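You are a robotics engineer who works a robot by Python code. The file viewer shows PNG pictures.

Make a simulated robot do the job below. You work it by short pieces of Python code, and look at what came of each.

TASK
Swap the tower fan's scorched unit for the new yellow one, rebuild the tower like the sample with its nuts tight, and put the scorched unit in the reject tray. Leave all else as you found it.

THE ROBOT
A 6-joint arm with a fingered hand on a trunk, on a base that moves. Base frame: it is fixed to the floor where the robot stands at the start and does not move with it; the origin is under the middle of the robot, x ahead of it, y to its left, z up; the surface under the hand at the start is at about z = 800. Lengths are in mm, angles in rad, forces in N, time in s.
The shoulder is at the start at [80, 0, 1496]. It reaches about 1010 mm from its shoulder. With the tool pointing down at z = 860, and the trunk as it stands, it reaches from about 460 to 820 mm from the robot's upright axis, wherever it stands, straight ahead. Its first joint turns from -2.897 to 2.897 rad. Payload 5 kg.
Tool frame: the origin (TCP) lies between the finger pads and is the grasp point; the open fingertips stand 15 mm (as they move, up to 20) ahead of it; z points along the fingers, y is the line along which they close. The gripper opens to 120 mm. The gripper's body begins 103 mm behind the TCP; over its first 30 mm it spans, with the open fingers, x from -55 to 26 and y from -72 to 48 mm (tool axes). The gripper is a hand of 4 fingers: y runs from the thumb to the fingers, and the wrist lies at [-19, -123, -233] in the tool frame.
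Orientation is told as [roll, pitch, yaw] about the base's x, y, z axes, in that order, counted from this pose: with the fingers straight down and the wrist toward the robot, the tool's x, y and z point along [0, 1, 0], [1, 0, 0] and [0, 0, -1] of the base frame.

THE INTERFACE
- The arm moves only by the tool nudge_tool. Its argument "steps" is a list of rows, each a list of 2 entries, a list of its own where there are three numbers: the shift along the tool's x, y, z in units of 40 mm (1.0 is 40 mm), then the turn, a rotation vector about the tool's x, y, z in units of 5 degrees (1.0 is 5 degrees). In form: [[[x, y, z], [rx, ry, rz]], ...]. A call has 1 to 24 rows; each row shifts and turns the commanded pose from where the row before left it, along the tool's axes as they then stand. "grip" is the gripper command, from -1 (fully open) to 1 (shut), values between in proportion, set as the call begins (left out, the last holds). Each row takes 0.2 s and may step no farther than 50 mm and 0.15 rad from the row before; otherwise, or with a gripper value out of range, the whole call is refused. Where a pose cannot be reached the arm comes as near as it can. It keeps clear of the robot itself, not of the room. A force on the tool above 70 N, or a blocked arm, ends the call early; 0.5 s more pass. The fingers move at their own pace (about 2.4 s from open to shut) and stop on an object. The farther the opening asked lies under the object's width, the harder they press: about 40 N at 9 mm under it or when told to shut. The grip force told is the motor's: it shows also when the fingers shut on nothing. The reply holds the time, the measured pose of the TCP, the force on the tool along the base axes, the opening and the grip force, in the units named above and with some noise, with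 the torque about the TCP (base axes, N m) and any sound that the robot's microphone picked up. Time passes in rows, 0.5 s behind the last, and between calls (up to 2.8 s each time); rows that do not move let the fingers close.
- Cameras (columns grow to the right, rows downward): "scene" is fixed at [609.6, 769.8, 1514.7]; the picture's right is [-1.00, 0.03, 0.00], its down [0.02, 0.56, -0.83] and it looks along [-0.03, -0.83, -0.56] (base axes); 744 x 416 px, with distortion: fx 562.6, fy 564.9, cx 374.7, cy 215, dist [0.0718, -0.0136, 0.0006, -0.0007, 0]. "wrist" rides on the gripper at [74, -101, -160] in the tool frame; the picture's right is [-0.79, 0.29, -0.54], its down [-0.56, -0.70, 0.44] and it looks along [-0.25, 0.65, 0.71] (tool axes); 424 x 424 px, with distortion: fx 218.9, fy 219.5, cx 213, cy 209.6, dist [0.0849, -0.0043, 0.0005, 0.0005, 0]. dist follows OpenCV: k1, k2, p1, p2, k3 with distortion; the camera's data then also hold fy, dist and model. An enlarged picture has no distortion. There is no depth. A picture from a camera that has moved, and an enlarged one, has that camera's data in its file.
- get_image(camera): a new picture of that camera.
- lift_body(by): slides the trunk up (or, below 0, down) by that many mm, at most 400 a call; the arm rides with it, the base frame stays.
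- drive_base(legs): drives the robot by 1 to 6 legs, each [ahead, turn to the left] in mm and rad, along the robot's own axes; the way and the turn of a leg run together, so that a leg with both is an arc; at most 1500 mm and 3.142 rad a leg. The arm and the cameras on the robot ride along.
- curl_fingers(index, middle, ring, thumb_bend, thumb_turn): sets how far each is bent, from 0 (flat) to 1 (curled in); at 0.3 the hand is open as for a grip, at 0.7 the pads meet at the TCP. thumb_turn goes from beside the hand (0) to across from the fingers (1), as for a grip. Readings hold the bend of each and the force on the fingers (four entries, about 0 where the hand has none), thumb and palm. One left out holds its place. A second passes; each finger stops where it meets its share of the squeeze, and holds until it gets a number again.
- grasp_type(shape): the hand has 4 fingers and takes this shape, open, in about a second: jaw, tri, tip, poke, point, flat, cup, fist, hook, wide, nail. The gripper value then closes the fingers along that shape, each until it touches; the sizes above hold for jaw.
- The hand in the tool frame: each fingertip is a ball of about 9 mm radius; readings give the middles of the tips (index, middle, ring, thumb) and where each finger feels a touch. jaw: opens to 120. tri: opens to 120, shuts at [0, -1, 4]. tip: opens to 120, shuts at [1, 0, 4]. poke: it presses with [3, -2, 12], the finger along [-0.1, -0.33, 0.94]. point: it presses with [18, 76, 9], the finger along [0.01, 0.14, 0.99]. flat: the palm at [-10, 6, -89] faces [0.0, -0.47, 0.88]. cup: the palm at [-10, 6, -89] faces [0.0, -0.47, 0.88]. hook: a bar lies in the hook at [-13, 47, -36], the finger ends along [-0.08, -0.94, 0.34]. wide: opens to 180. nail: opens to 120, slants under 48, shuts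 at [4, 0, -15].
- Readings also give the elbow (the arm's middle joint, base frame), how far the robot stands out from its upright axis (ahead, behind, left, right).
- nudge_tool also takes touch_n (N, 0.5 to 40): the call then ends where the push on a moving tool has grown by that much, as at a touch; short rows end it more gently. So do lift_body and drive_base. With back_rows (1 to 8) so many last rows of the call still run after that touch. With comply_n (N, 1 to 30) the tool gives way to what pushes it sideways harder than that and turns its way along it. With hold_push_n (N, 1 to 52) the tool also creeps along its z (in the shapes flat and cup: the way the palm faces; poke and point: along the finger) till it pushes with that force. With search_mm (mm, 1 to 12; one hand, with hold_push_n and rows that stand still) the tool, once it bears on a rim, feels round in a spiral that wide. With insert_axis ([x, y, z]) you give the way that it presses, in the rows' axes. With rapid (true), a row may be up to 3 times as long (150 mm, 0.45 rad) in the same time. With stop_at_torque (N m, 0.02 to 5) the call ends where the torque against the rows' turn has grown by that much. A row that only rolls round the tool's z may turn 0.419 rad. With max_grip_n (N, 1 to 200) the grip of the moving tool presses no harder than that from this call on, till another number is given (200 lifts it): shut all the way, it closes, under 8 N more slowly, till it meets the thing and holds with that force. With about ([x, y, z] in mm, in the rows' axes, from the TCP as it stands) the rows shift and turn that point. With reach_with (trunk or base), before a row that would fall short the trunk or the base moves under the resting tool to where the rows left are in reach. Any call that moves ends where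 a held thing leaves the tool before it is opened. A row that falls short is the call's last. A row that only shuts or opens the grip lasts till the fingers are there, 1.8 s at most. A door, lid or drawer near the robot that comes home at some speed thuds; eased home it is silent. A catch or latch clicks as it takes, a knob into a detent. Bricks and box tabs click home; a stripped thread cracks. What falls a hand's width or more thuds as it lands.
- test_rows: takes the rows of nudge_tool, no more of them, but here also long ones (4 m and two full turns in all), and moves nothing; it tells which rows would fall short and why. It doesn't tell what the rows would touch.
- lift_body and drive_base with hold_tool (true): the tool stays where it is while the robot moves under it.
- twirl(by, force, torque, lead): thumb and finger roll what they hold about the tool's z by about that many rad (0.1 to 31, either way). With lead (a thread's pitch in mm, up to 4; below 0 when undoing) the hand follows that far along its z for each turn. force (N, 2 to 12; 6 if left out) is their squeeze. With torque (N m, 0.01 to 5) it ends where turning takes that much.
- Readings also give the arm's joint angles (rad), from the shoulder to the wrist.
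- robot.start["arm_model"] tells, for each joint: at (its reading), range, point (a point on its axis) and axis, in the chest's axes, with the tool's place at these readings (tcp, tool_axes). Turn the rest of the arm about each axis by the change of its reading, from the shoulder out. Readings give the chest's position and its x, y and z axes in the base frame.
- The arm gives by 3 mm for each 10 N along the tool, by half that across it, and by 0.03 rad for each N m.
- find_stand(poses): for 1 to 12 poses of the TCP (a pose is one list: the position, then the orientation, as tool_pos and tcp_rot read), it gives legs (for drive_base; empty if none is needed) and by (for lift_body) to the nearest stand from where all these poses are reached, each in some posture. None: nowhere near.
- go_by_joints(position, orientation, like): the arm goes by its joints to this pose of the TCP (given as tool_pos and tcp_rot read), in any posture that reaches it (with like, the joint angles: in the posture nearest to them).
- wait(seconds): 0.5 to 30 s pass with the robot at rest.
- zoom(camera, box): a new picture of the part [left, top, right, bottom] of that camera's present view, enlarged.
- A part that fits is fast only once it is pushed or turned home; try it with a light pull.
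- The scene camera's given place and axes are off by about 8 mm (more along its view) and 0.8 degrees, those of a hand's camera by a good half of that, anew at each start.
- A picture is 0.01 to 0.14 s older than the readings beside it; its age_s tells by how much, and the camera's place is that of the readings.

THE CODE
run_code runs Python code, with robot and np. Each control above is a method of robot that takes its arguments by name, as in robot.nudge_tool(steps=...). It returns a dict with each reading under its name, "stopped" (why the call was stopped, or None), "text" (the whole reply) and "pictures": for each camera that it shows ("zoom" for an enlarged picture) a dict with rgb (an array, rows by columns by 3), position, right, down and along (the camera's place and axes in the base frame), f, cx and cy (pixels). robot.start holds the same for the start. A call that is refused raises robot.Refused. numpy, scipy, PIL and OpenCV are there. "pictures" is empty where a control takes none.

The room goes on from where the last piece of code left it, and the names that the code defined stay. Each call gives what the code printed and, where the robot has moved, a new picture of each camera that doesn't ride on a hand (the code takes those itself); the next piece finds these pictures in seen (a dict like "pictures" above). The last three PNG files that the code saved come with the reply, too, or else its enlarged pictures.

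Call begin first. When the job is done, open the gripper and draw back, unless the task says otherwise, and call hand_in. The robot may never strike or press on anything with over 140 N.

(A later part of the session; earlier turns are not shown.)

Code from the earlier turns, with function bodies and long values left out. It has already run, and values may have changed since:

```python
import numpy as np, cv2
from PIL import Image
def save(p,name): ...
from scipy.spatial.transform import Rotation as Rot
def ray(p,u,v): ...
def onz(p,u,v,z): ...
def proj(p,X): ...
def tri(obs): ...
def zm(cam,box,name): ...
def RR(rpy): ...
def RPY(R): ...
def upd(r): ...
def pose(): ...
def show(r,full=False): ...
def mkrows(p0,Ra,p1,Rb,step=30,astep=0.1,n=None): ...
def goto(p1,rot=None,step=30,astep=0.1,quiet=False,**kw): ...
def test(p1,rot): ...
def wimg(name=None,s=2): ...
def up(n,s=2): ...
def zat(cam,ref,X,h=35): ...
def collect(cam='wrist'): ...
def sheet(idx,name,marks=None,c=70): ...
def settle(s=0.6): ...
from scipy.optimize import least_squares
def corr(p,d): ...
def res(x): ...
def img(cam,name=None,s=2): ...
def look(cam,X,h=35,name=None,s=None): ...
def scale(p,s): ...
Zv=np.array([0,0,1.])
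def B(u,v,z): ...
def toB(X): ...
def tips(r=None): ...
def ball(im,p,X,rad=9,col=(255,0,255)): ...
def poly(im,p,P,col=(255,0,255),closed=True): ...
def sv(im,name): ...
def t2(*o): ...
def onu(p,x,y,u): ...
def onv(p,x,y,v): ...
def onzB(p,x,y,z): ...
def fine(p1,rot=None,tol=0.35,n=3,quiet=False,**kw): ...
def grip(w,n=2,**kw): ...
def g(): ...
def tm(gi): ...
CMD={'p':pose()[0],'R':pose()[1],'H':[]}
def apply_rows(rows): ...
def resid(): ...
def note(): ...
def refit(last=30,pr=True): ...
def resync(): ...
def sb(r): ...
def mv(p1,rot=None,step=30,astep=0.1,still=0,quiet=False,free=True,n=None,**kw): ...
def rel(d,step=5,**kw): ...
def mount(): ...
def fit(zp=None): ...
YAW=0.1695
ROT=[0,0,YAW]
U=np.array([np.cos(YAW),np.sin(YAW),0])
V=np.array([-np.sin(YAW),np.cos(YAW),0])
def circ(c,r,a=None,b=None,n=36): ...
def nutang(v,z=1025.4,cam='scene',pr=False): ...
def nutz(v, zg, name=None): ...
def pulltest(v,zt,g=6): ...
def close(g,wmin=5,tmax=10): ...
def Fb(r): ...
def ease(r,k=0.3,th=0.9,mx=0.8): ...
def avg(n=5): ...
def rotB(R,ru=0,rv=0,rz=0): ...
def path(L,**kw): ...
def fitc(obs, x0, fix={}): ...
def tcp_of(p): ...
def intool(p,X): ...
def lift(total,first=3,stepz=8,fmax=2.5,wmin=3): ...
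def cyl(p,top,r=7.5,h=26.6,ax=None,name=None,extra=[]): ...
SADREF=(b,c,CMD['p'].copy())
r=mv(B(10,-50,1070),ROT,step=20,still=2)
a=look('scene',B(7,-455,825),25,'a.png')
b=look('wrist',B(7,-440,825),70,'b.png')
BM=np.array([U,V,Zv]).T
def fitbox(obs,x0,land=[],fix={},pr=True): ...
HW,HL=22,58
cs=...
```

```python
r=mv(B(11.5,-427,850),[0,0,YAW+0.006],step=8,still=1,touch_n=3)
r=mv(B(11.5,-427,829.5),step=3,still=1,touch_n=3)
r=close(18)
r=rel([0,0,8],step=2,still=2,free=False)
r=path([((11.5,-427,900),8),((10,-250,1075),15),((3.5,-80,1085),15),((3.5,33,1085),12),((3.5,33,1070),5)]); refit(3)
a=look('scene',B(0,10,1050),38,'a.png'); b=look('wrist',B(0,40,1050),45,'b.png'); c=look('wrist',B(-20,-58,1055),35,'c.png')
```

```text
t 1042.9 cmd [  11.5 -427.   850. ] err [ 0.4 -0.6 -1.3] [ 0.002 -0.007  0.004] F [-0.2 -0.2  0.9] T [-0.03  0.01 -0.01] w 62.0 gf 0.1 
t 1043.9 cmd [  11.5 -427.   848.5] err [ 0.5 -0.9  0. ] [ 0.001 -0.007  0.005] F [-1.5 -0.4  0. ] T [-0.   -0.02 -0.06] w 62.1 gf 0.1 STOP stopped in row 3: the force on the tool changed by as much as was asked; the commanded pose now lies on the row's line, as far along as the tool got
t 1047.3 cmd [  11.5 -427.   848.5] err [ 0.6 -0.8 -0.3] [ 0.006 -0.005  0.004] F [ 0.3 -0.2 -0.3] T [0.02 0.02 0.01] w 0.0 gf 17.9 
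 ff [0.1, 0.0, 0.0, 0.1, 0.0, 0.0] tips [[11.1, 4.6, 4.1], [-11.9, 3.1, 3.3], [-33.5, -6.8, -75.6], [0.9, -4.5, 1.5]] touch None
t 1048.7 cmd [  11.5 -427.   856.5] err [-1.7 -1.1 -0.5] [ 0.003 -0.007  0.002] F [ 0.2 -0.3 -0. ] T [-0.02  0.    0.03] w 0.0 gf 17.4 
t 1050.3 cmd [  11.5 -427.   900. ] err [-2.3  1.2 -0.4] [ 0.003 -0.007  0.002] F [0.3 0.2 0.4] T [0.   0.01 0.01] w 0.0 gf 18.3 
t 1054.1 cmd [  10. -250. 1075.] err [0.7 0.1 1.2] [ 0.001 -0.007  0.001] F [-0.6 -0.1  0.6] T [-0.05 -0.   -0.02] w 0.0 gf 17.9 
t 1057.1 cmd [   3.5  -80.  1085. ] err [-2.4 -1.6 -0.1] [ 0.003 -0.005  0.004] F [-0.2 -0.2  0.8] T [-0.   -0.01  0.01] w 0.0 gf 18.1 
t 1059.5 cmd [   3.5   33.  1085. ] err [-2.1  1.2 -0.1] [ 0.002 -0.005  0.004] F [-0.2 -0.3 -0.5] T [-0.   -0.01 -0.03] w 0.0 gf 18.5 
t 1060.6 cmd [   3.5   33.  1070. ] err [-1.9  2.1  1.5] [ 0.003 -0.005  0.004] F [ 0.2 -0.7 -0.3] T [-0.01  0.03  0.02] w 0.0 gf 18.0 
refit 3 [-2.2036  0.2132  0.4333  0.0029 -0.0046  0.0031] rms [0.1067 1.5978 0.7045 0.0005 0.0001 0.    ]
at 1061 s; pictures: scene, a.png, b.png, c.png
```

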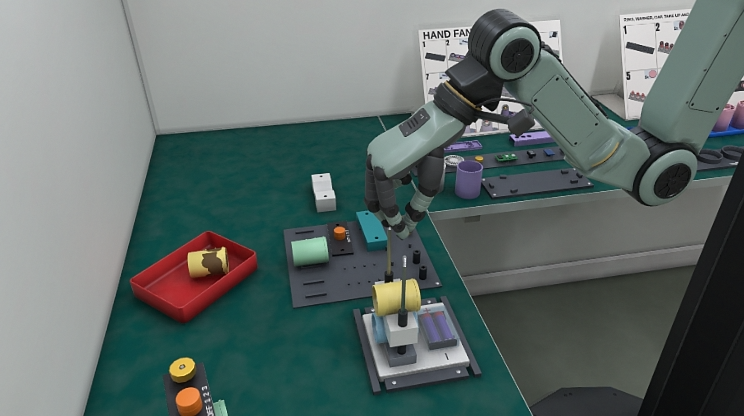

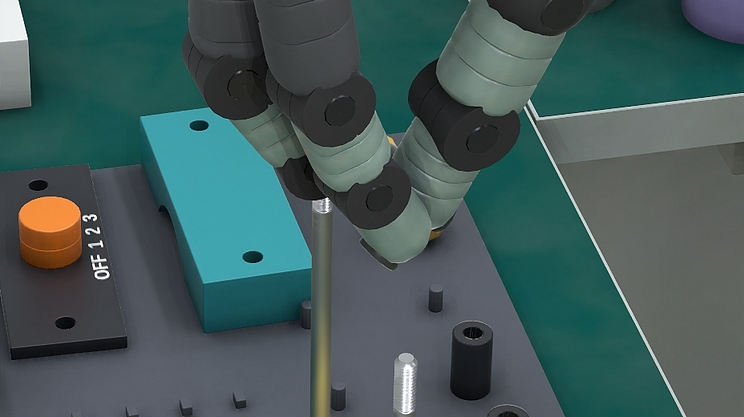

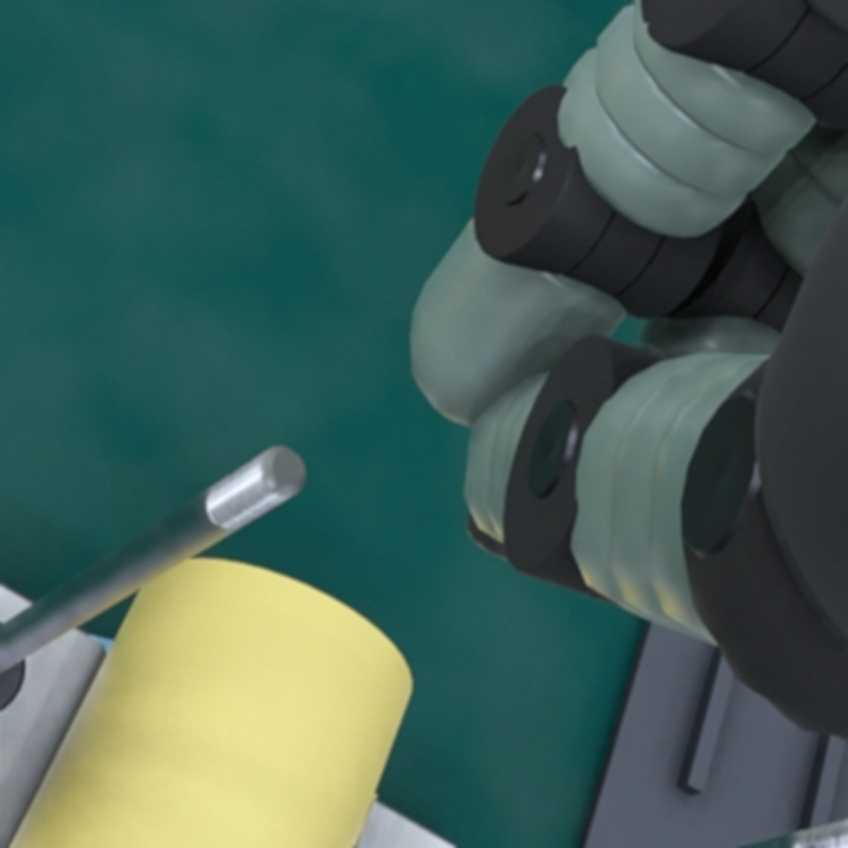

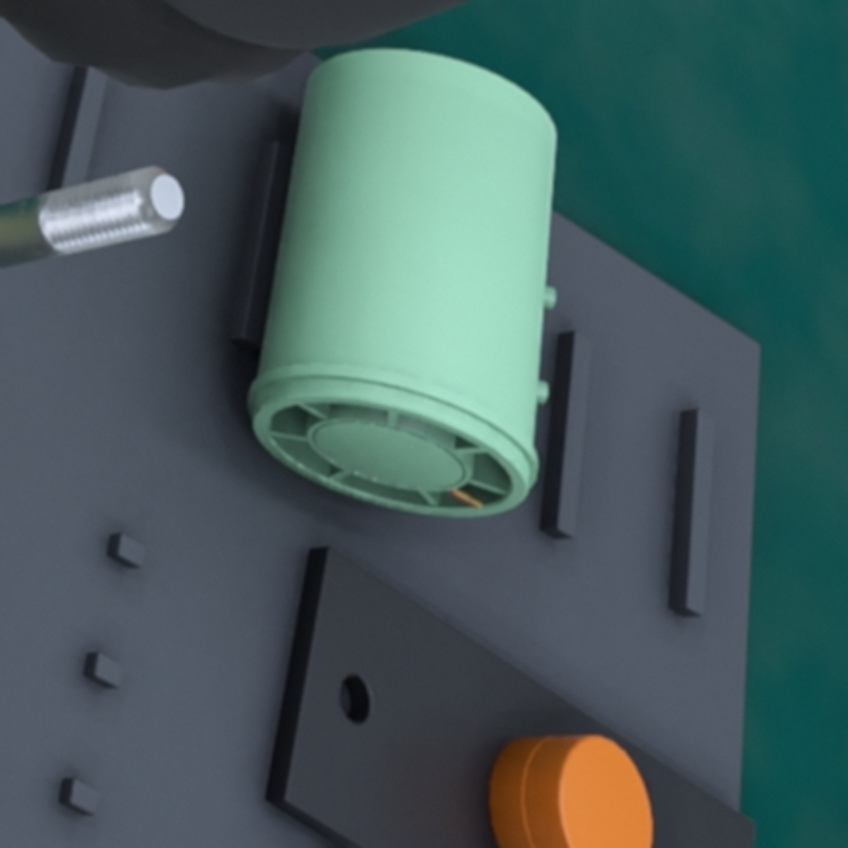

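```python
grip(62,n=4,max_grip_n=14)
path([((10,-250,1070),40),((55,-420,950),40),((62,-424,920),30),((58,-428,900),30),((60,-426,885),30)]); refit(4)
a=look('scene',B(60,-460,825),25,'a.png'); b=look('wrist',B(60,-445,825),70,'b.png')
```

```text
t 1062.4 cmd [   1.3   33.6 1070.5] err [0.2 1.5 1.1] [-0.001 -0.002  0.   ] F [ 0.   0.1 -0.1] T [0.01 0.02 0.01] w 59.7 gf 0.1 
t 1064.8 cmd [  10. -250. 1070.] err [ 0.6 -1.2 -0.1] [-0.002 -0.002  0.001] F [-0.  -0.2  0.3] T [-0.01  0.03 -0.01] w 59.8 gf 0.1 
t 1066.7 cmd [  55. -420.  950.] err [-1.2 -0.6 -1.3] [ 0.    -0.001 -0.001] F [0.5 0.  0.4] T [ 0.04  0.   -0.01] w 59.8 gf 0.1 
t 1067.7 cmd [  62. -424.  920.] err [0.6 1.1 0.5] [-0.     0.     0.001] F [ 0.  -0.3  0.7] T [-0.01 -0.03  0.01] w 59.8 gf 0.1 
t 1068.4 cmd [  58. -428.  900.] err [-0.3 -0.6 -0.7] [ 0.002 -0.003 -0.001] F [ 0.4 -0.5  0.7] T [-0.02  0.05  0.01] w 59.8 gf 0.0 
t 1069.0 cmd [  60. -426.  885.] err [ 1.9 -1.9 -0.3] [0.001 0.    0.   ] F [-0.1 -1.   0.6] T [ 0.02 -0.01 -0.02] w 59.8 gf 0.0 
refit 4 [ 0.3334 -0.4735 -0.45    0.0007 -0.0013  0.0002] rms [1.1639 0.9943 0.6506 0.001  0.0011 0.0008]
at 1069 s; pictures: scene, a.png, b.png
```

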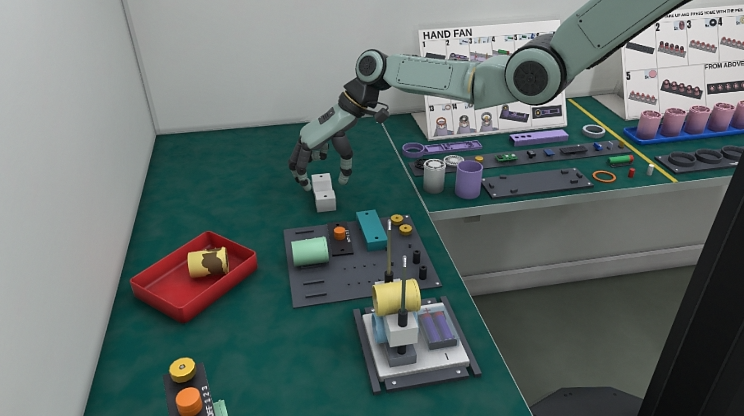

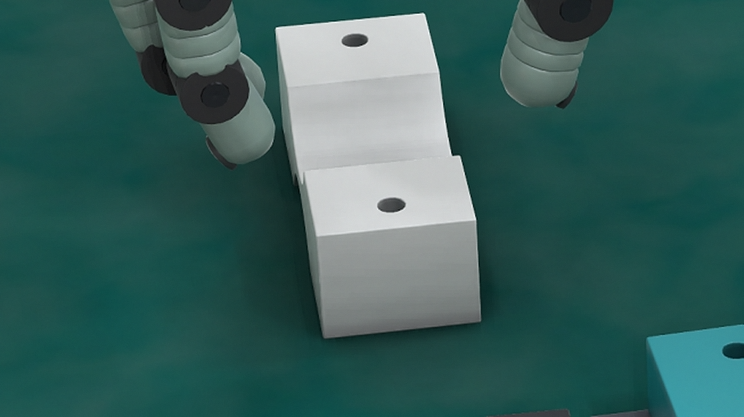

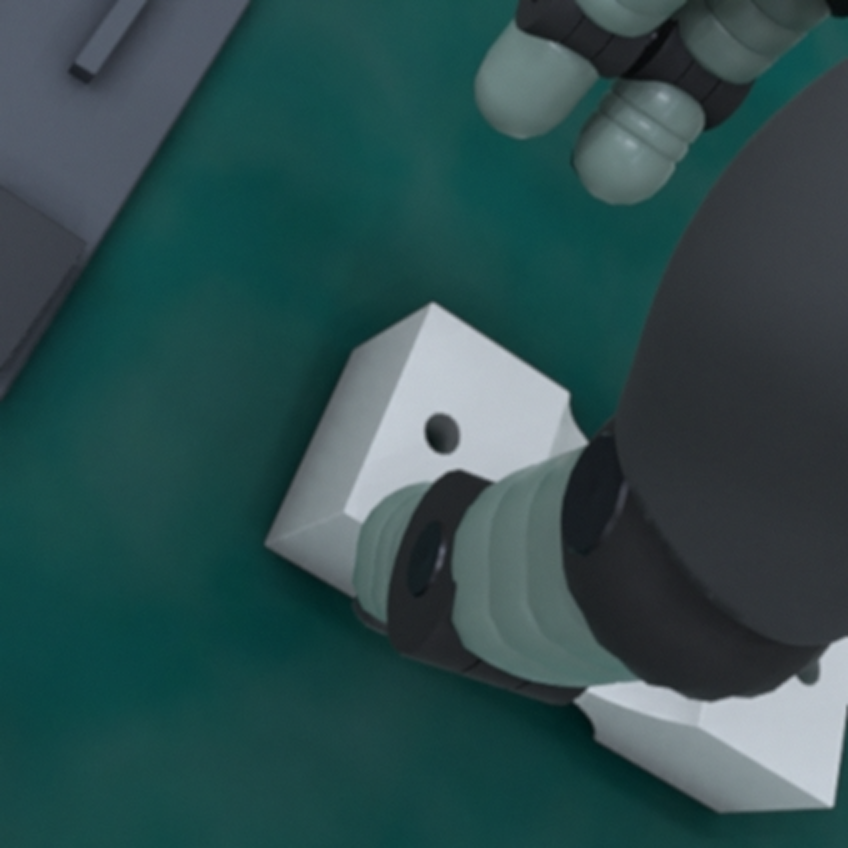

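```python
x,Wf,cs=fitbox([(a,(0,46,0),(391,205)),(a,(0,-46,0),(355,40)),(a,(-HW,HL,0),(476,221)),(a,(HW,HL,0),(316,237)),(a,(-HW,-HL,0),(425,13)),(a,(HW,-HL,0),(276,28)),(a,(-HW,HL,-33),(481,321)),(a,(HW,HL,-33),(323,337)),
 (b,(0,46,0),(442,433)),(b,(-HW,HL,0),(343,513)),(b,(HW,HL,0),(432,302)),(b,(-HW,HL,-33),(264,544)),(b,(HW,HL,-33),(354,350)),(b,(-HW,-HL,0),(833,806)),(b,(-HW,-HL,-33),(720,812))],[60,-485,834])
SX=x.copy(); Wn=Wf; an,bn=cs
b0,c0,_=SADREF
x0,W0,cs0=fitbox([(b0,(0,46,0),(425,206)),(b0,(0,-46,0),(333,15)),(b0,(-HW,HL,0),(530,222)),(b0,(HW,HL,0),(345,246)),(b0,(-HW,HL,-33),(527,342)),(b0,(HW,HL,-33),(346,366)),
 (c0,(0,46,0),(428,385)),(c0,(-HW,HL,0),(329,461)),(c0,(HW,HL,0),(414,252)),(c0,(-HW,HL,-33),(232,506)),(c0,(HW,HL,-33),(321,312)),(c0,(-HW,-HL,0),(824,776)),(c0,(-HW,-HL,-33),(697,786))],[0,0,1069])
def face(p,W,o,e1,e2,n1,n2,s=6):
    O=B(*W(o)); E1=B(*W(np.array(o)+e1))-O; E2=B(*W(np.array(o)+e2))-O
    g1,g2=np.meshgrid(np.arange(n1*s)/s,np.arange(n2*s)/s); X=O+g1[...,None]*E1+g2[...,None]*E2-p['position']
    mx=(p['cx']+p['f']*(X@p['right'])/(X@p['along'])).astype(np.float32); my=(p['cy']+p['f']*(X@p['down'])/(X@p['along'])).astype(np.float32)
    g=cv2.remap(p['rgb'].astype(np.float32).mean(2),mx,my,cv2.INTER_LINEAR); g=cv2.GaussianBlur(g,(0,0),3)-cv2.GaussianBlur(g,(0,0),40)
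    return np.clip(128+g*25,0,255).astype(np.uint8)
def faces(ps,W):
    return np.vstack([np.hstack([face(p,W,(20,58,-2),np.array([-1,0,0]),np.array([0,0,-1]),40,29) for p in ps]),np.hstack([face(p,W,(20,24,0),np.array([-1,0,0]),np.array([0,1,0]),40,32) for p in ps])])
sv(np.hstack([faces(cs0,W0),faces(cs,Wn)]),'a.png')
def onobj(p,q,W,z):
    O=B(*W((0,0,z))); n=B(*W((0,0,z+1)))-O; o,d=ray(p,*q); X=o+d*((O-o)@n)/(d@n); return ((X-O)@(B(*W((0,1,z)))-O)).round(1)
print('top arc edges now',onobj(an,(460,155),Wn,0),onobj(an,(438,72),Wn,0),onobj(bn,(569,393),Wn,0),onobj(bn,(697,724),Wn,0),'bottom',onobj(bn,(594,738),Wn,-33))
print('before',onobj(cs0[0],(490,145),W0,0),onobj(cs0[0],(438,49),W0,0),onobj(cs0[1],(553,353),W0,0),'bottom',onobj(cs0[1],(633,745),W0,-33))
```

```text
pose [  55.26 -490.91  834.93] [-0.0013  0.003  -0.018 ] sd [0.24 0.78 0.51] [0.0023 0.0038 0.0017]
 res [0, 0, 0, 1, 0, -1, 0, 0, 0, 0, -1, 0, 0, 0, 0, 1, 0, 1, 0, -1, -1, 0, 1, 1, 0, -1, -1, 1, 1, 0]
pose [  -0.76   -0.07 1068.83] [0.0509 0.0069 0.0057] sd [0.29 0.68 0.52] [0.0025 0.0037 0.002 ]
 res [0, 0, -1, 1, 2, 0, -1, 1, 1, -2, -1, 0, 0, 0, -2, -1, 0, -1, 1, 1, 2, 0, 0, 0, -1, 0]
top arc edges now 23.2 -23.5 23.4 -23.3 bottom -23.3
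before 23.6 -23.3 23.8 bottom -39.8
at 1069 s; pictures: a.png
```

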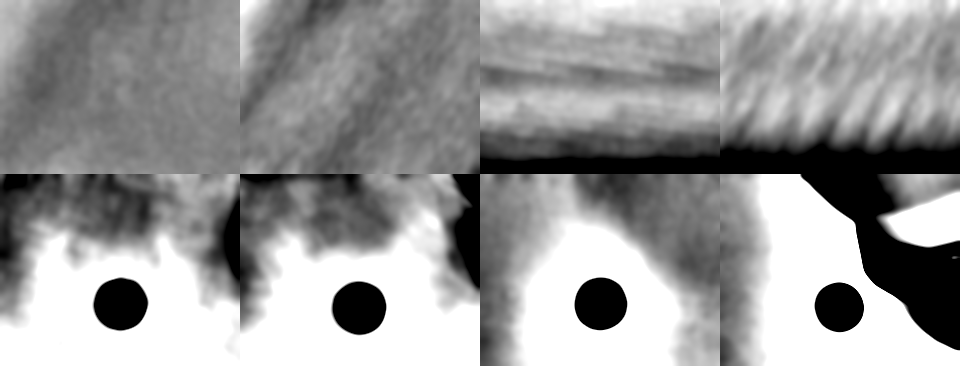

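```python
import os,glob
fs=sorted(glob.glob('*_zoom.png')+glob.glob('**/*_zoom.png',recursive=True),key=os.path.getmtime); fs=list(dict.fromkeys(fs))
print(len(fs),[(f,Image.open(f).size) for f in fs[-14:]])
```

```text
348 [('pics/352_zoom.png', (744, 417)), ('pics/387_zoom.png', (424, 424)), ('pics/907_zoom.png', (744, 417)), ('pics/341_zoom.png', (424, 424)), ('pics/601_zoom.png', (744, 417)), ('pics/305_zoom.png', (424, 424)), ('pics/394_zoom.png', (424, 424)), ('pics/980_zoom.png', (424, 424)), ('pics/797_zoom.png', (744, 417)), ('pics/463_zoom.png', (744, 417)), ('pics/086_zoom.png', (424, 424)), ('pics/294_zoom.png', (424, 424)), ('pics/149_zoom.png', (744, 417)), ('pics/542_zoom.png', (744, 417))]
at 1069 s; pictures: none, as the robot has not moved
```

```python
fs=sorted(fs,key=lambda f:int(os.path.basename(f).split('_')[0])); print([(f,Image.open(f).size) for f in fs[-9:]])
def st(f,box,lo=None):
    g=np.array(Image.open(f).convert('L')).astype(float)[box[1]:box[3],box[0]:box[2]]
    g=cv2.GaussianBlur(g,(0,0),1.2); h=g-cv2.medianBlur(g.astype(np.uint8),31)
    return np.clip(128+h*22,0,255).astype(np.uint8)
sc=[f for f in fs[-9:] if Image.open(f).size[0]==744]; wr=[f for f in fs[-9:] if Image.open(f).size[0]==424]
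print(sc,wr)
im=np.hstack([st(sc[-3],(250,40,510,400)),st(sc[-1],(250,0,510,360))]); sv(cv2.resize(im,None,fx=2,fy=2),'a.png')
```

```text
[('pics/1234_zoom.png', (744, 417)), ('pics/1236_zoom.png', (424, 424)), ('pics/1246_zoom.png', (744, 417)), ('pics/1248_zoom.png', (424, 424)), ('pics/1261_zoom.png', (744, 417)), ('pics/1263_zoom.png', (424, 424)), ('pics/1265_zoom.png', (424, 424)), ('pics/1274_zoom.png', (744, 417)), ('pics/1276_zoom.png', (424, 424))]
['pics/1234_zoom.png', 'pics/1246_zoom.png', 'pics/1261_zoom.png', 'pics/1274_zoom.png'] ['pics/1236_zoom.png', 'pics/1248_zoom.png', 'pics/1263_zoom.png', 'pics/1265_zoom.png', 'pics/1276_zoom.png']
at 1069 s; pictures: a.png
```

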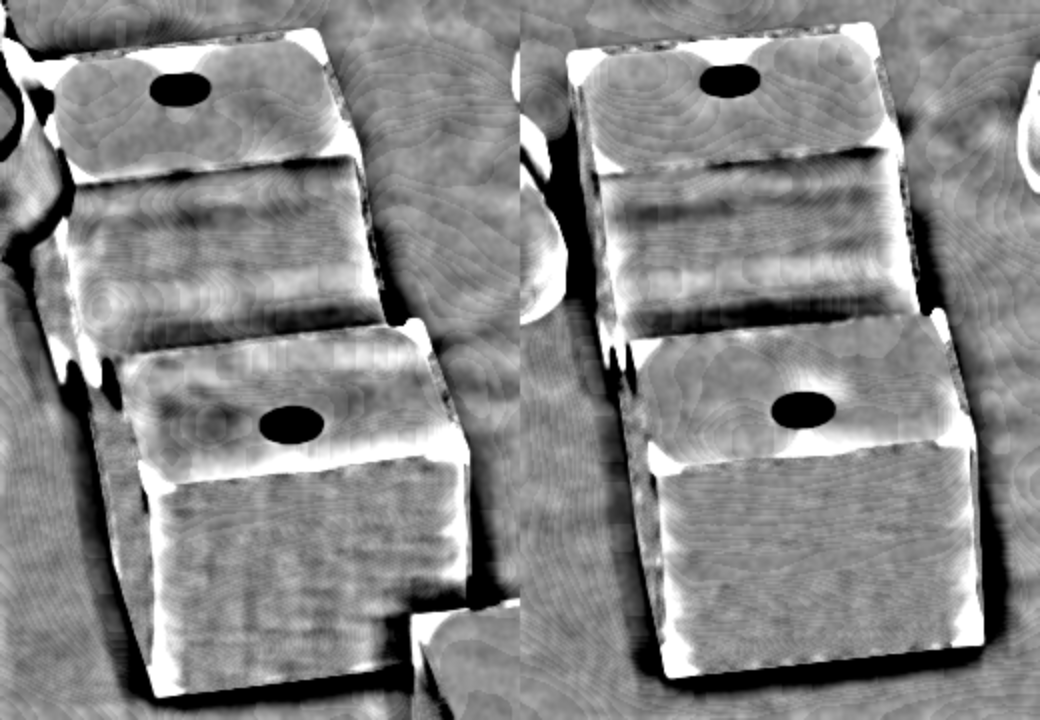

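```python
def down(P,rot=None,step=2.5,touch_n=3.5,tries=3):
    for k in range(tries):
        r=mv(B(*P),rot,step=step,still=1,touch_n=touch_n)
        if not r['stopped']: return r
        r=settle(0.6); print('  after stop',Fb(r).round(1),r['finger forces'],r.get('touch'))
        if np.linalg.norm(Fb(r))>1.3 or r.get('touch'): break
    raise RuntimeError('did not get down')
RSd=[0,0,YAW-0.018]
r=mv(B(59.7,-458,865),RSd,step=10,still=1)
r=down((59.7,-458,829.5))
a=look('scene',B(55,-470,825),30,'a.png')
r=close(18)
assert r['width']>28
r=rel([0,0,8],step=2,still=2,free=False)
b=look('scene',B(55,-470,830),30,'b.png'); c=look('wrist',B(55,-460,835),70,'c.png')
```

```text
t 1070.4 cmd [  59.7 -458.   865. ] err [-0.6 -0.3  1.4] [ 0.001  0.002 -0.001] F [ 0.3  0.9 -0.4] T [-0.02 -0.01 -0.02] w 59.8 gf 0.1 
t 1073.5 cmd [  59.7 -458.   829.5] err [-2.  -1.   5.7] [-0.001  0.002 -0.   ] F [1.1 0.3 0.4] T [-0.02 -0.03  0.01] w 59.8 gf 0.1 
t 1076.0 cmd [  59.7 -458.   829.5] err [-2.  -0.9  5.4] [-0.001  0.002 -0.   ] F [-0.2  0.2  0.1] T [-0.02  0.03  0.02] w 38.2 gf 17.7 
 ff [9.2, 7.3, 0.0, 0.0, 16.3, 0.0] tips [[11.6, 26.5, 5.2], [-10.9, 28.1, 3.6], [-33.1, -6.2, -77.7], [-0.1, -30.4, 2.7]] touch [[11.7, 19.9, 4.6], [-9.8, 21.5, 4.9], None, [0.5, -23.5, 3.2]]
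t 1077.3 cmd [  59.7 -458.   837.5] err [-2.5  0.3  5.7] [ 0.     0.004 -0.001] F [-0.3  0.2 -0.7] T [ 0.01 -0.   -0.03] w 38.2 gf 18.3
at 1077 s; pictures: scene, a.png, b.png, c.png
```

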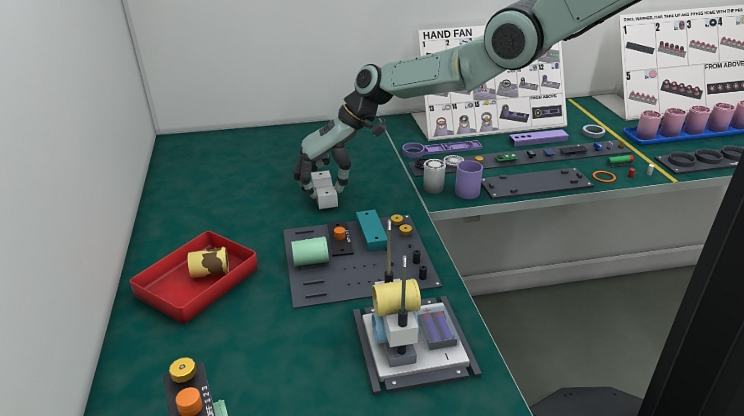

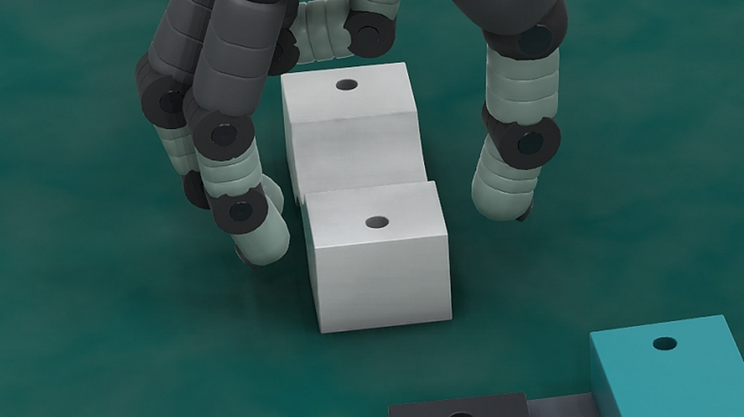

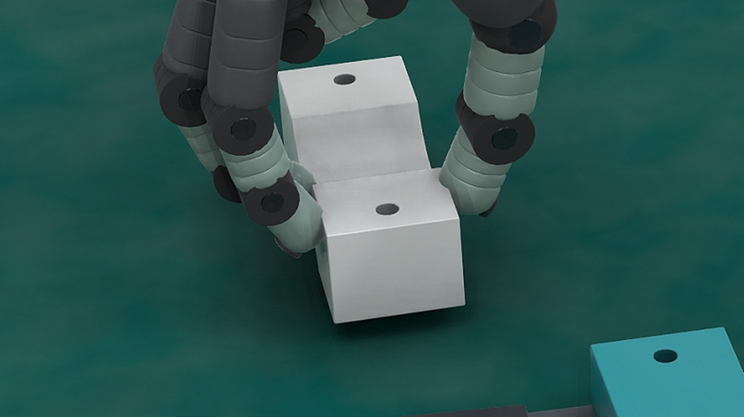

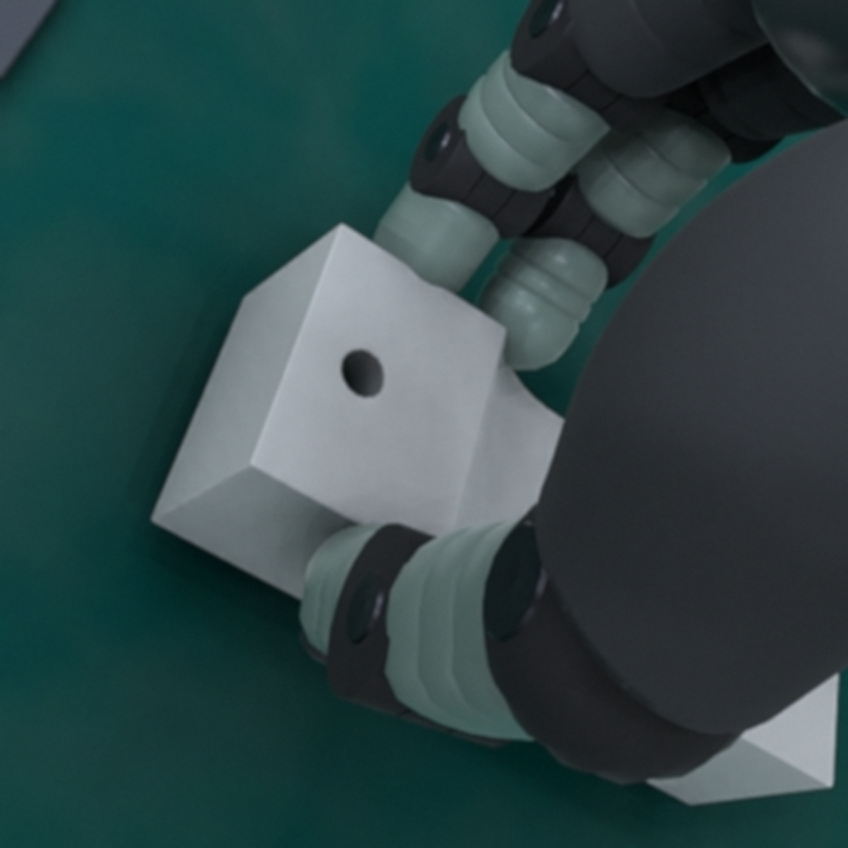

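```python
print(r['text'].split('\n')[-3:], r['joint angles'])
r=rel([0,0,-8],step=1,touch_n=3,free=False); print(r['text'].split('\n')[-2:])
grip(62,n=4)
r=upd(robot.lift_body(by=-70,hold_tool=True)); resync()
for P in[(59,-458,860),(61,-456,880),(57,-460,890),(59,-458,885)]: mv(B(*P),RSd,step=10,still=1)
refit(4)
a=look('scene',B(55,-490,825),25,'a.png'); b=look('wrist',B(55,-475,825),70,'b.png')
```

```text
['stands out: [763.0, 296.0, 338.0, 443.0]', 'chest position: [0.4, -0.0, 1492.4]', 'chest axes: [[1.0, 0.0, -0.0002], [0.0, 1.0, 0.0002], [0.0002, -0.0002, 1.0]]'] [0.663, 0.785, 0.0, 0.428, 0.625, -0.843, -1.15]
t 1079.2 cmd [  59.7 -458.   829.5] err [-3.2  0.7  4.8] [-0.006  0.004 -0.001] F [-0.5 -0.4 -1. ] T [0.02 0.02 0.  ] w 38.2 gf 18.2 
['chest position: [-0.1, -0.6, 1492.4]', 'chest axes: [[1.0, 0.0, -0.0002], [0.0, 1.0, 0.0002], [0.0002, -0.0002, 1.0]]']
t 1081.2 cmd [  59.7 -458.   829.5] err [-3.2  0.6  4.9] [-0.008  0.005 -0.002] F [-0.  -0.2 -0.2] T [-0.03  0.02  0.02] w 61.8 gf 0.1 
t 1084.3 cmd [  59. -458.  860.] err [-0.8  1.1  0.5] [ 0.001  0.003 -0.002] F [ 0.   1.2 -1. ] T [ 0.    0.01 -0.01] w 61.9 gf 0.1 
t 1085.2 cmd [  61. -456.  880.] err [-0.  -0.5 -0.5] [ 0.001  0.001 -0.002] F [ 0.3 -0.1 -1.2] T [ 0.    0.01 -0.01] w 61.9 gf 0.0 
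t 1086.0 cmd [  57. -460.  890.] err [-0.1 -1.1  0. ] [ 0.001  0.001 -0.002] F [-0.5  1.4  0.7] T [0.01 0.03 0.01] w 61.9 gf 0.1 
t 1086.7 cmd [  59. -458.  885.] err [ 0.2  0.9 -1. ] [0.003 0.003 0.   ] F [-0.2  0.  -0.1] T [-0.03 -0.   -0.02] w 61.9 gf 0.1 
refit 4 [-0.1892  0.0793 -0.25    0.0013  0.0023 -0.001 ] rms [0.4517 0.899  0.5588 0.0008 0.0011 0.0009]
at 1087 s; pictures: scene, a.png, b.png
```

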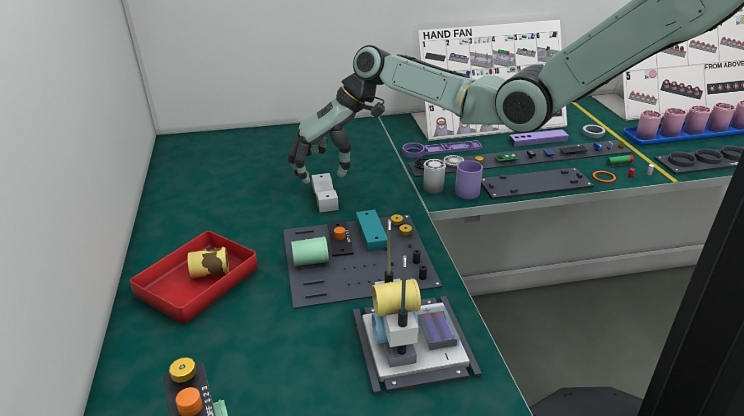

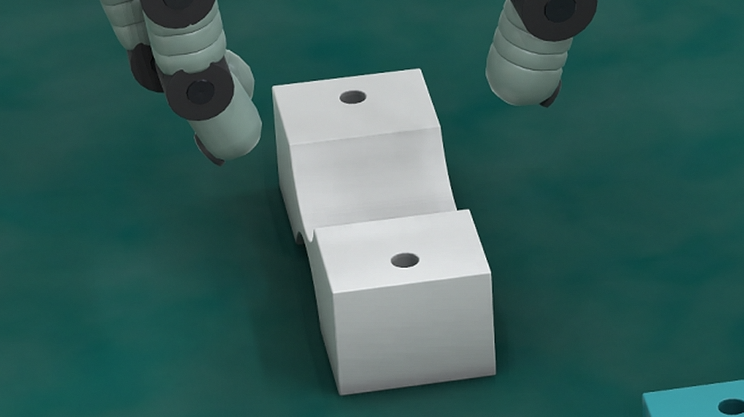

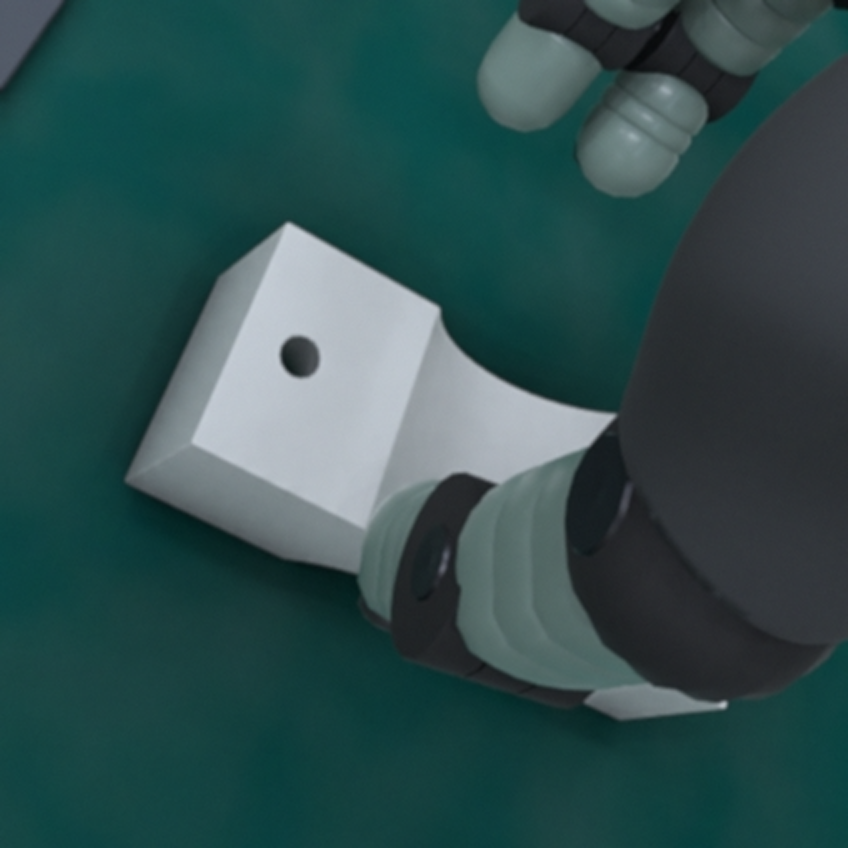

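```python
x,Wf,cs=fitbox([(a,(0,46,0),(405,260)),(a,(0,-46,0),(353,97)),(a,(-HW,HL,0),(491,273)),(a,(HW,HL,0),(333,293)),(a,(-HW,-HL,0),(420,68)),(a,(HW,-HL,0),(272,86)),(a,(-HW,HL,-33),(496,374)),(a,(HW,HL,-33),(339,395)),
 (b,(0,46,0),(300,356)),(b,(-HW,HL,0),(191,442)),(b,(HW,HL,0),(288,221)),(b,(-HW,HL,-33),(124,481)),(b,(HW,HL,-33),(220,277)),(b,(-HW,-HL,0),(726,709)),(b,(-HW,-HL,-33),(622,720))],[55,-485,834])
g=Wf((3.5,29,0)); print(g)
RSd=[0,0,YAW+x[5]]
r=mv(B(g[0],g[1],860),RSd,step=10,still=1)
r=down((g[0],g[1],827.3))
assert abs(resid()[0][2])<2.5
r=close(18)
assert r['width']>28
r=rel([0,0,12],step=2,still=2,free=False)
b=look('scene',B(g[0],g[1]-25,835),25,'b.png'); c=look('wrist',B(g[0],g[1],835),70,'c.png')
```

```text
pose [  52.63 -489.31  835.64] [-0.0015  0.0044  0.0284] sd [0.24 0.77 0.5 ] [0.0023 0.0038 0.0017]
 res [0, 0, 0, 0, 0, 0, -1, 1, 1, 0, 0, 0, 0, -1, 0, -1, 0, 0, 0, 0, 0, 0, 1, 0, 0, -2, 0, 0, 0, 1]
[  55.30410286 -460.22351789  835.57871843]
t 1087.7 cmd [  55.3 -460.2  860. ] err [ 0.7  0.6 -1.1] [ 0.004 -0.    -0.003] F [ 0.4 -0.3 -0.7] T [0.05 0.   0.  ] w 61.9 gf 0.0 
t 1090.9 cmd [  55.3 -460.2  827.3] err [0.1 1.1 1.4] [ 0.004 -0.    -0.003] F [-0.9 -0.4 -0.2] T [-0.02  0.02  0.04] w 61.9 gf 0.1 
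t 1093.8 cmd [  55.3 -460.2  827.3] err [0.1 1.  1.6] [ 0.002 -0.001 -0.003] F [ 0.1 -0.   0.4] T [ 0.01  0.04 -0.03] w 35.8 gf 17.4 
 ff [9.4, 7.8, 0.0, 0.0, 17.2, 0.0] tips [[12.0, 25.0, 5.6], [-10.9, 26.0, 4.5], [-32.9, -5.0, -78.5], [-0.1, -32.5, 3.0]] touch [[10.9, 18.1, 4.6], [-11.7, 20.5, 4.8], None, [-0.5, -24.3, 2.3]]
t 1095.5 cmd [  55.3 -460.2  839.3] err [ 0.   0.9 -0.9] [ 0.004 -0.    -0.003] F [-0.   0.5 -0.7] T [ 0.01 -0.    0.  ] w 35.8 gf 18.1
at 1096 s; pictures: scene, b.png, c.png
```

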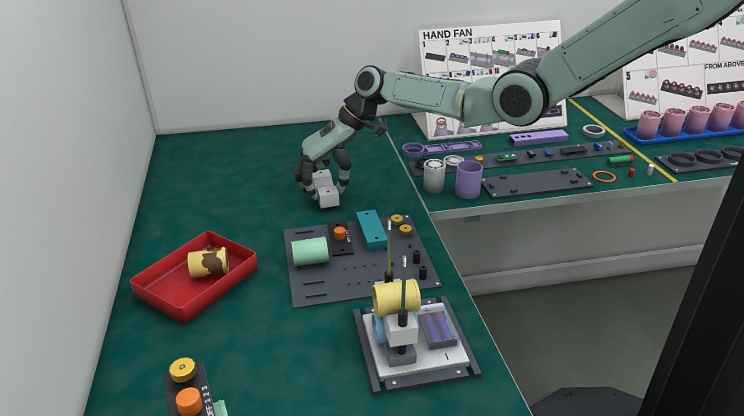

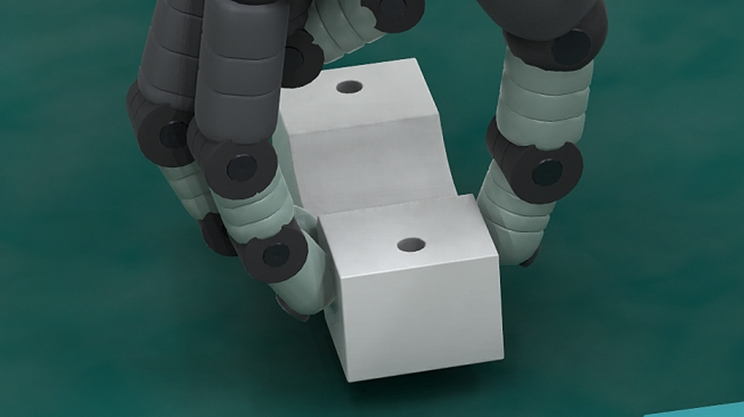

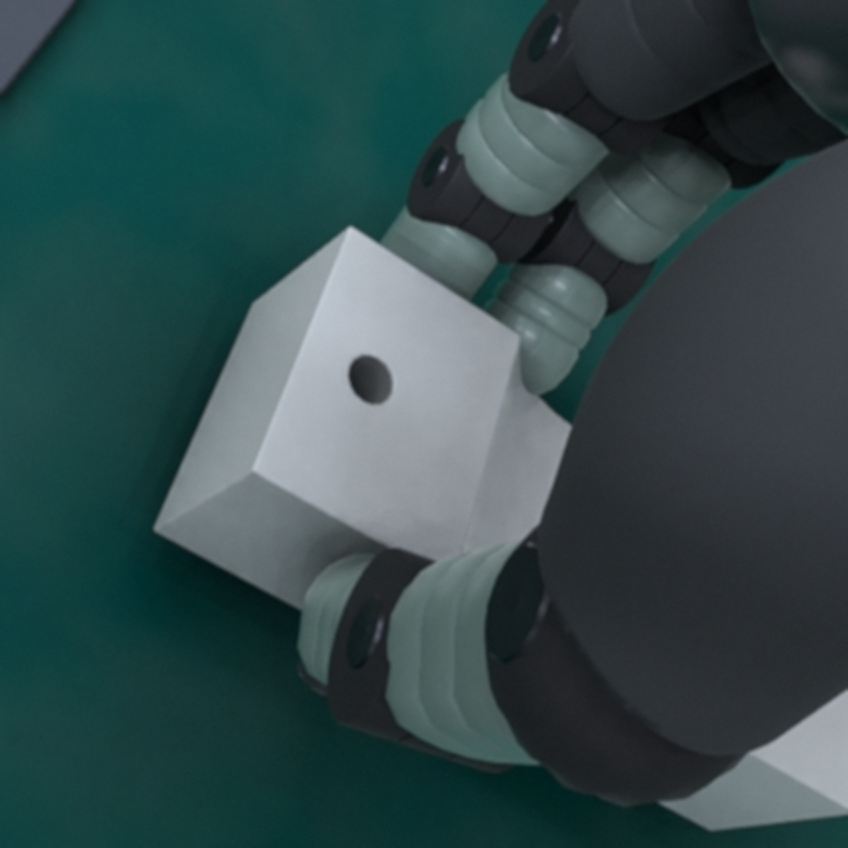

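```python
r=path([((55,-460,900),8),((40,-380,960),12)])
r=upd(robot.lift_body(by=72,hold_tool=True)); sb(r)
r=path([((10,-200,1085),15),((4,-60,1088),15),((4,29,1088),10),((4,29,1072),4)],rot=ROT); refit(3)
def meas(z):
    global a,b,c
    a=look('scene',B(0,5,z),38,'a.png'); b=look('wrist',B(0,42,z+3),45,'b.png'); c=look('wrist',B(-15,-50,z-3),35,'c.png')
meas(1052)
```

```text
t 1097.4 cmd [  55. -460.  900.] err [ 0.3 -1.   0. ] [ 0.002 -0.002 -0.005] F [ 0.3  1.1 -0.3] T [ 0.04 -0.03  0.03] w 35.8 gf 17.9 
t 1099.7 cmd [  40. -380.  960.] err [ 1.4  1.2 -0.5] [ 0.002 -0.001 -0.003] F [-0.9 -0.3 -0.7] T [-0.03 -0.01  0.  ] w 35.8 gf 17.8 
t 1101.3 cmd [  40. -380.  960.] err [ 1.6  0.6 -0.7] [ 0.004 -0.    -0.003] F [ 0.2  0.3 -0.3] T [0.01 0.02 0.02] w 35.8 gf 18.3 
t 1105.0 cmd [  10. -200. 1085.] err [ 0.5 -1.   0.7] [ 0.006 -0.002 -0.001] F [-0.   0.3 -1.4] T [ 0.03 -0.01 -0.03] w 35.8 gf 18.0 
t 1107.6 cmd [   4.  -60. 1088.] err [ 1.  -1.8  1.1] [ 0.006 -0.002 -0.001] F [-0.1 -0.3 -0.9] T [ 0.04 -0.03  0.02] w 35.8 gf 18.1 
t 1109.7 cmd [   4.   29. 1088.] err [ 3.  -0.7  0.4] [ 0.005 -0.002 -0.001] F [ 1.1 -0.3 -0.3] T [ 0.05 -0.04 -0.01] w 35.2 gf 17.7 
t 1111.1 cmd [   4.   29. 1072.] err [-0.5 -2.2  0.3] [ 0.006 -0.002 -0.001] F [ 0.3 -0.2 -0.3] T [0.02 0.01 0.04] w 35.2 gf 18.3 
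refit 3 [ 1.3783 -1.3472  0.6     0.0055 -0.0019 -0.0015] rms [1.3193 0.9017 0.5698 0.0005 0.0001 0.    ]
at 1111 s; pictures: scene, a.png, b.png, c.png
```

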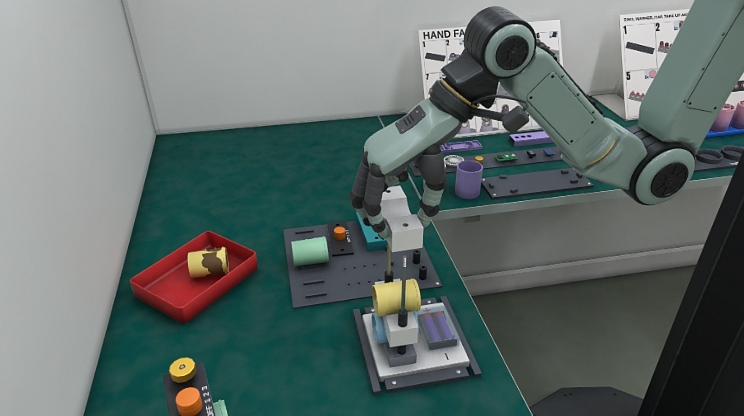

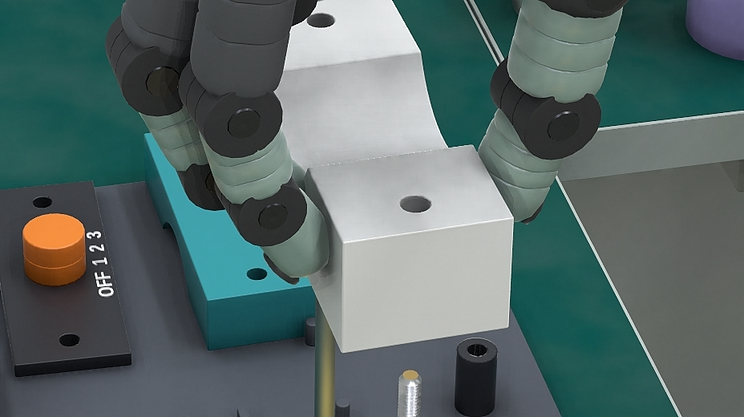

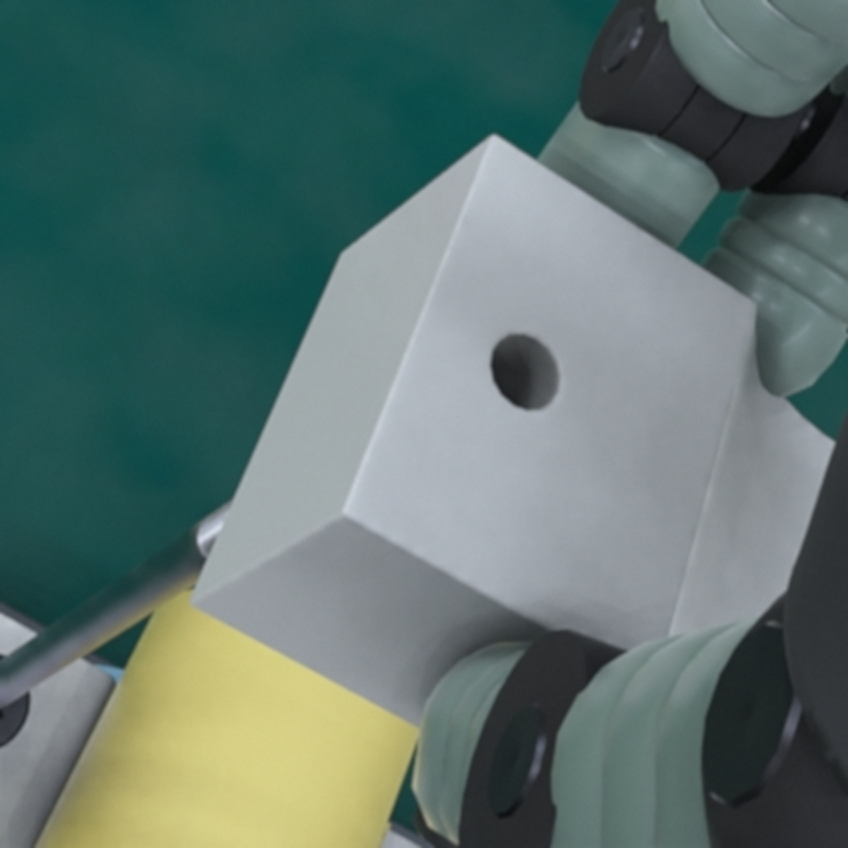

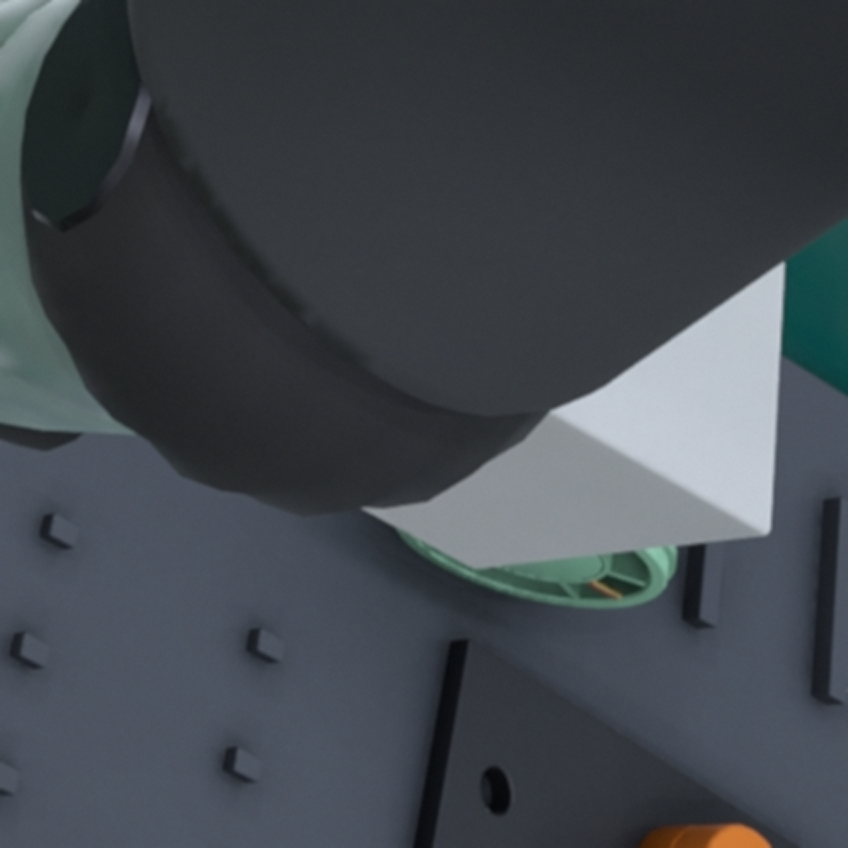

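```python
def fitbox(obs,x0,land=[],fix={},pr=True):
    ps=[]
    for o in obs+land:
        if not any(o[0] is q for q in ps): ps.append(o[0])
    gi=[0 if p['position'][1]>700 else 1 for p in ps]
    def cams(x): return [corr(p,x[6+6*g:12+6*g]) for g,p in zip(gi,ps)]
    def W(x,m): return B(*x[:3])+BM@(Rot.from_rotvec(x[3:6]).as_matrix()@np.array(m,float))
    def f(x):
        cs=cams(x); out=[]
        for p,m,q in obs: out+=list((proj(cs[[p is k for k in ps].index(True)],W(x,m))-q)/(1.0 if p['position'][1]>700 else 1.8))
        for p,X,q in land: out+=list((proj(cs[[p is k for k in ps].index(True)],X)-q)/1.2)
        out+=list(x[6:12]/[.15,.15,.15,.0001,.0001,.0001])+list(x[12:18]/[.8,.8,.8,.0015,.0015,.0015])
        for k,v in fix.items(): out.append((x[k]-v)/(0.2 if k<3 else 0.001))
        return np.array(out)
    s=least_squares(f,np.r_[x0,np.zeros(6-len(x0)),np.zeros(12)],x_scale='jac'); x=s.x
    sd=np.sqrt(np.diag(np.linalg.inv(s.jac.T@s.jac)))
    if pr:
        print('pose',x[:3].round(2),x[3:6].round(4),'sd',sd[:3].round(2),sd[3:6].round(4)); print(' res',(s.fun[:2*len(obs+land)]).round(0).astype(int).tolist())
    return x[:6],(lambda m: toB(W(x,m))),cams(x)
print(np.abs(b['position']-c['position']).max())
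x,Wf,cs=fitbox([(a,(0,46,0),(416,204)),(a,(0,-46,0),(321,20)),(a,(-HW,HL,0),(513,219)),(a,(HW,HL,0),(343,242)),(a,(-HW,HL,-33),(508,327)),(a,(HW,HL,-33),(342,352)),
 (b,(0,46,0),(525,371)),(b,(-HW,HL,0),(343,514)),(b,(HW,HL,0),(493,133)),(b,(-HW,HL,-33),(191,603)),(b,(HW,HL,-33),(341,254)),(c,(-HW,-HL,0),(770,534)),(c,(-HW,-HL,-33),(479,570))],[0,0,1078])
print('bottom holes',Wf((0,46,-33)).round(1),Wf((0,-46,-33)).round(1))
print('rodL scene',onzB(cs[0],410,376,1028.2),'rodR scene',onv(cs[0],325,330,-46))
print('rodL wrist',onu(cs[1],212,533,-0.5),onu(cs[1],20,672,-0.5))
```

```text
0.0
pose [   0.16   -3.27 1078.45] [0.0108 0.0049 0.0326] sd [0.28 0.66 0.49] [0.0022 0.0031 0.0017]
 res [-1, 0, 0, 1, 1, -1, 0, 2, 1, -1, -1, -1, 0, 0, -1, -1, 0, 1, 0, 1, 2, -1, -1, 0, 1, 0]
bottom holes [  -1.5   43.1 1045.9] [   1.5  -48.9 1044.9]
rodL scene [  -0.4   47.1 1028.2] rodR scene [ -0.1 -46.  973.9]
rodL wrist [  -0.5   46.7 1010.9] [ -0.5  45.4 938.7]
at 1111 s; pictures: none, as the robot has not moved
```

```python
def align(x,m,tgt,yaw=0.003,**kw):
    Ro=BM@Rot.from_rotvec(x[3:6]).as_matrix(); Pm=B(*x[:3])+Ro@np.array(m,float)
    Q=BM@Rot.from_rotvec([0,0,yaw]).as_matrix()@Ro.T
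    return mv(B(*tgt)+Q@(CMD['p']-Pm),Q@CMD['R'],step=3,astep=0.015,still=3,free=False,**kw)
r=align(x,(0,0,-33),(-0.25,0.6,1033))
meas(1045)
```

```text
t 1112.7 cmd [   5.7   31.1 1060. ] err [-0.5  0.6  0.1] [0.003 0.    0.002] F [ 0.6 -0.4 -1. ] T [ 0.01 -0.05 -0.02] w 35.4 gf 18.0
at 1113 s; pictures: scene, a.png, b.png, c.png
```

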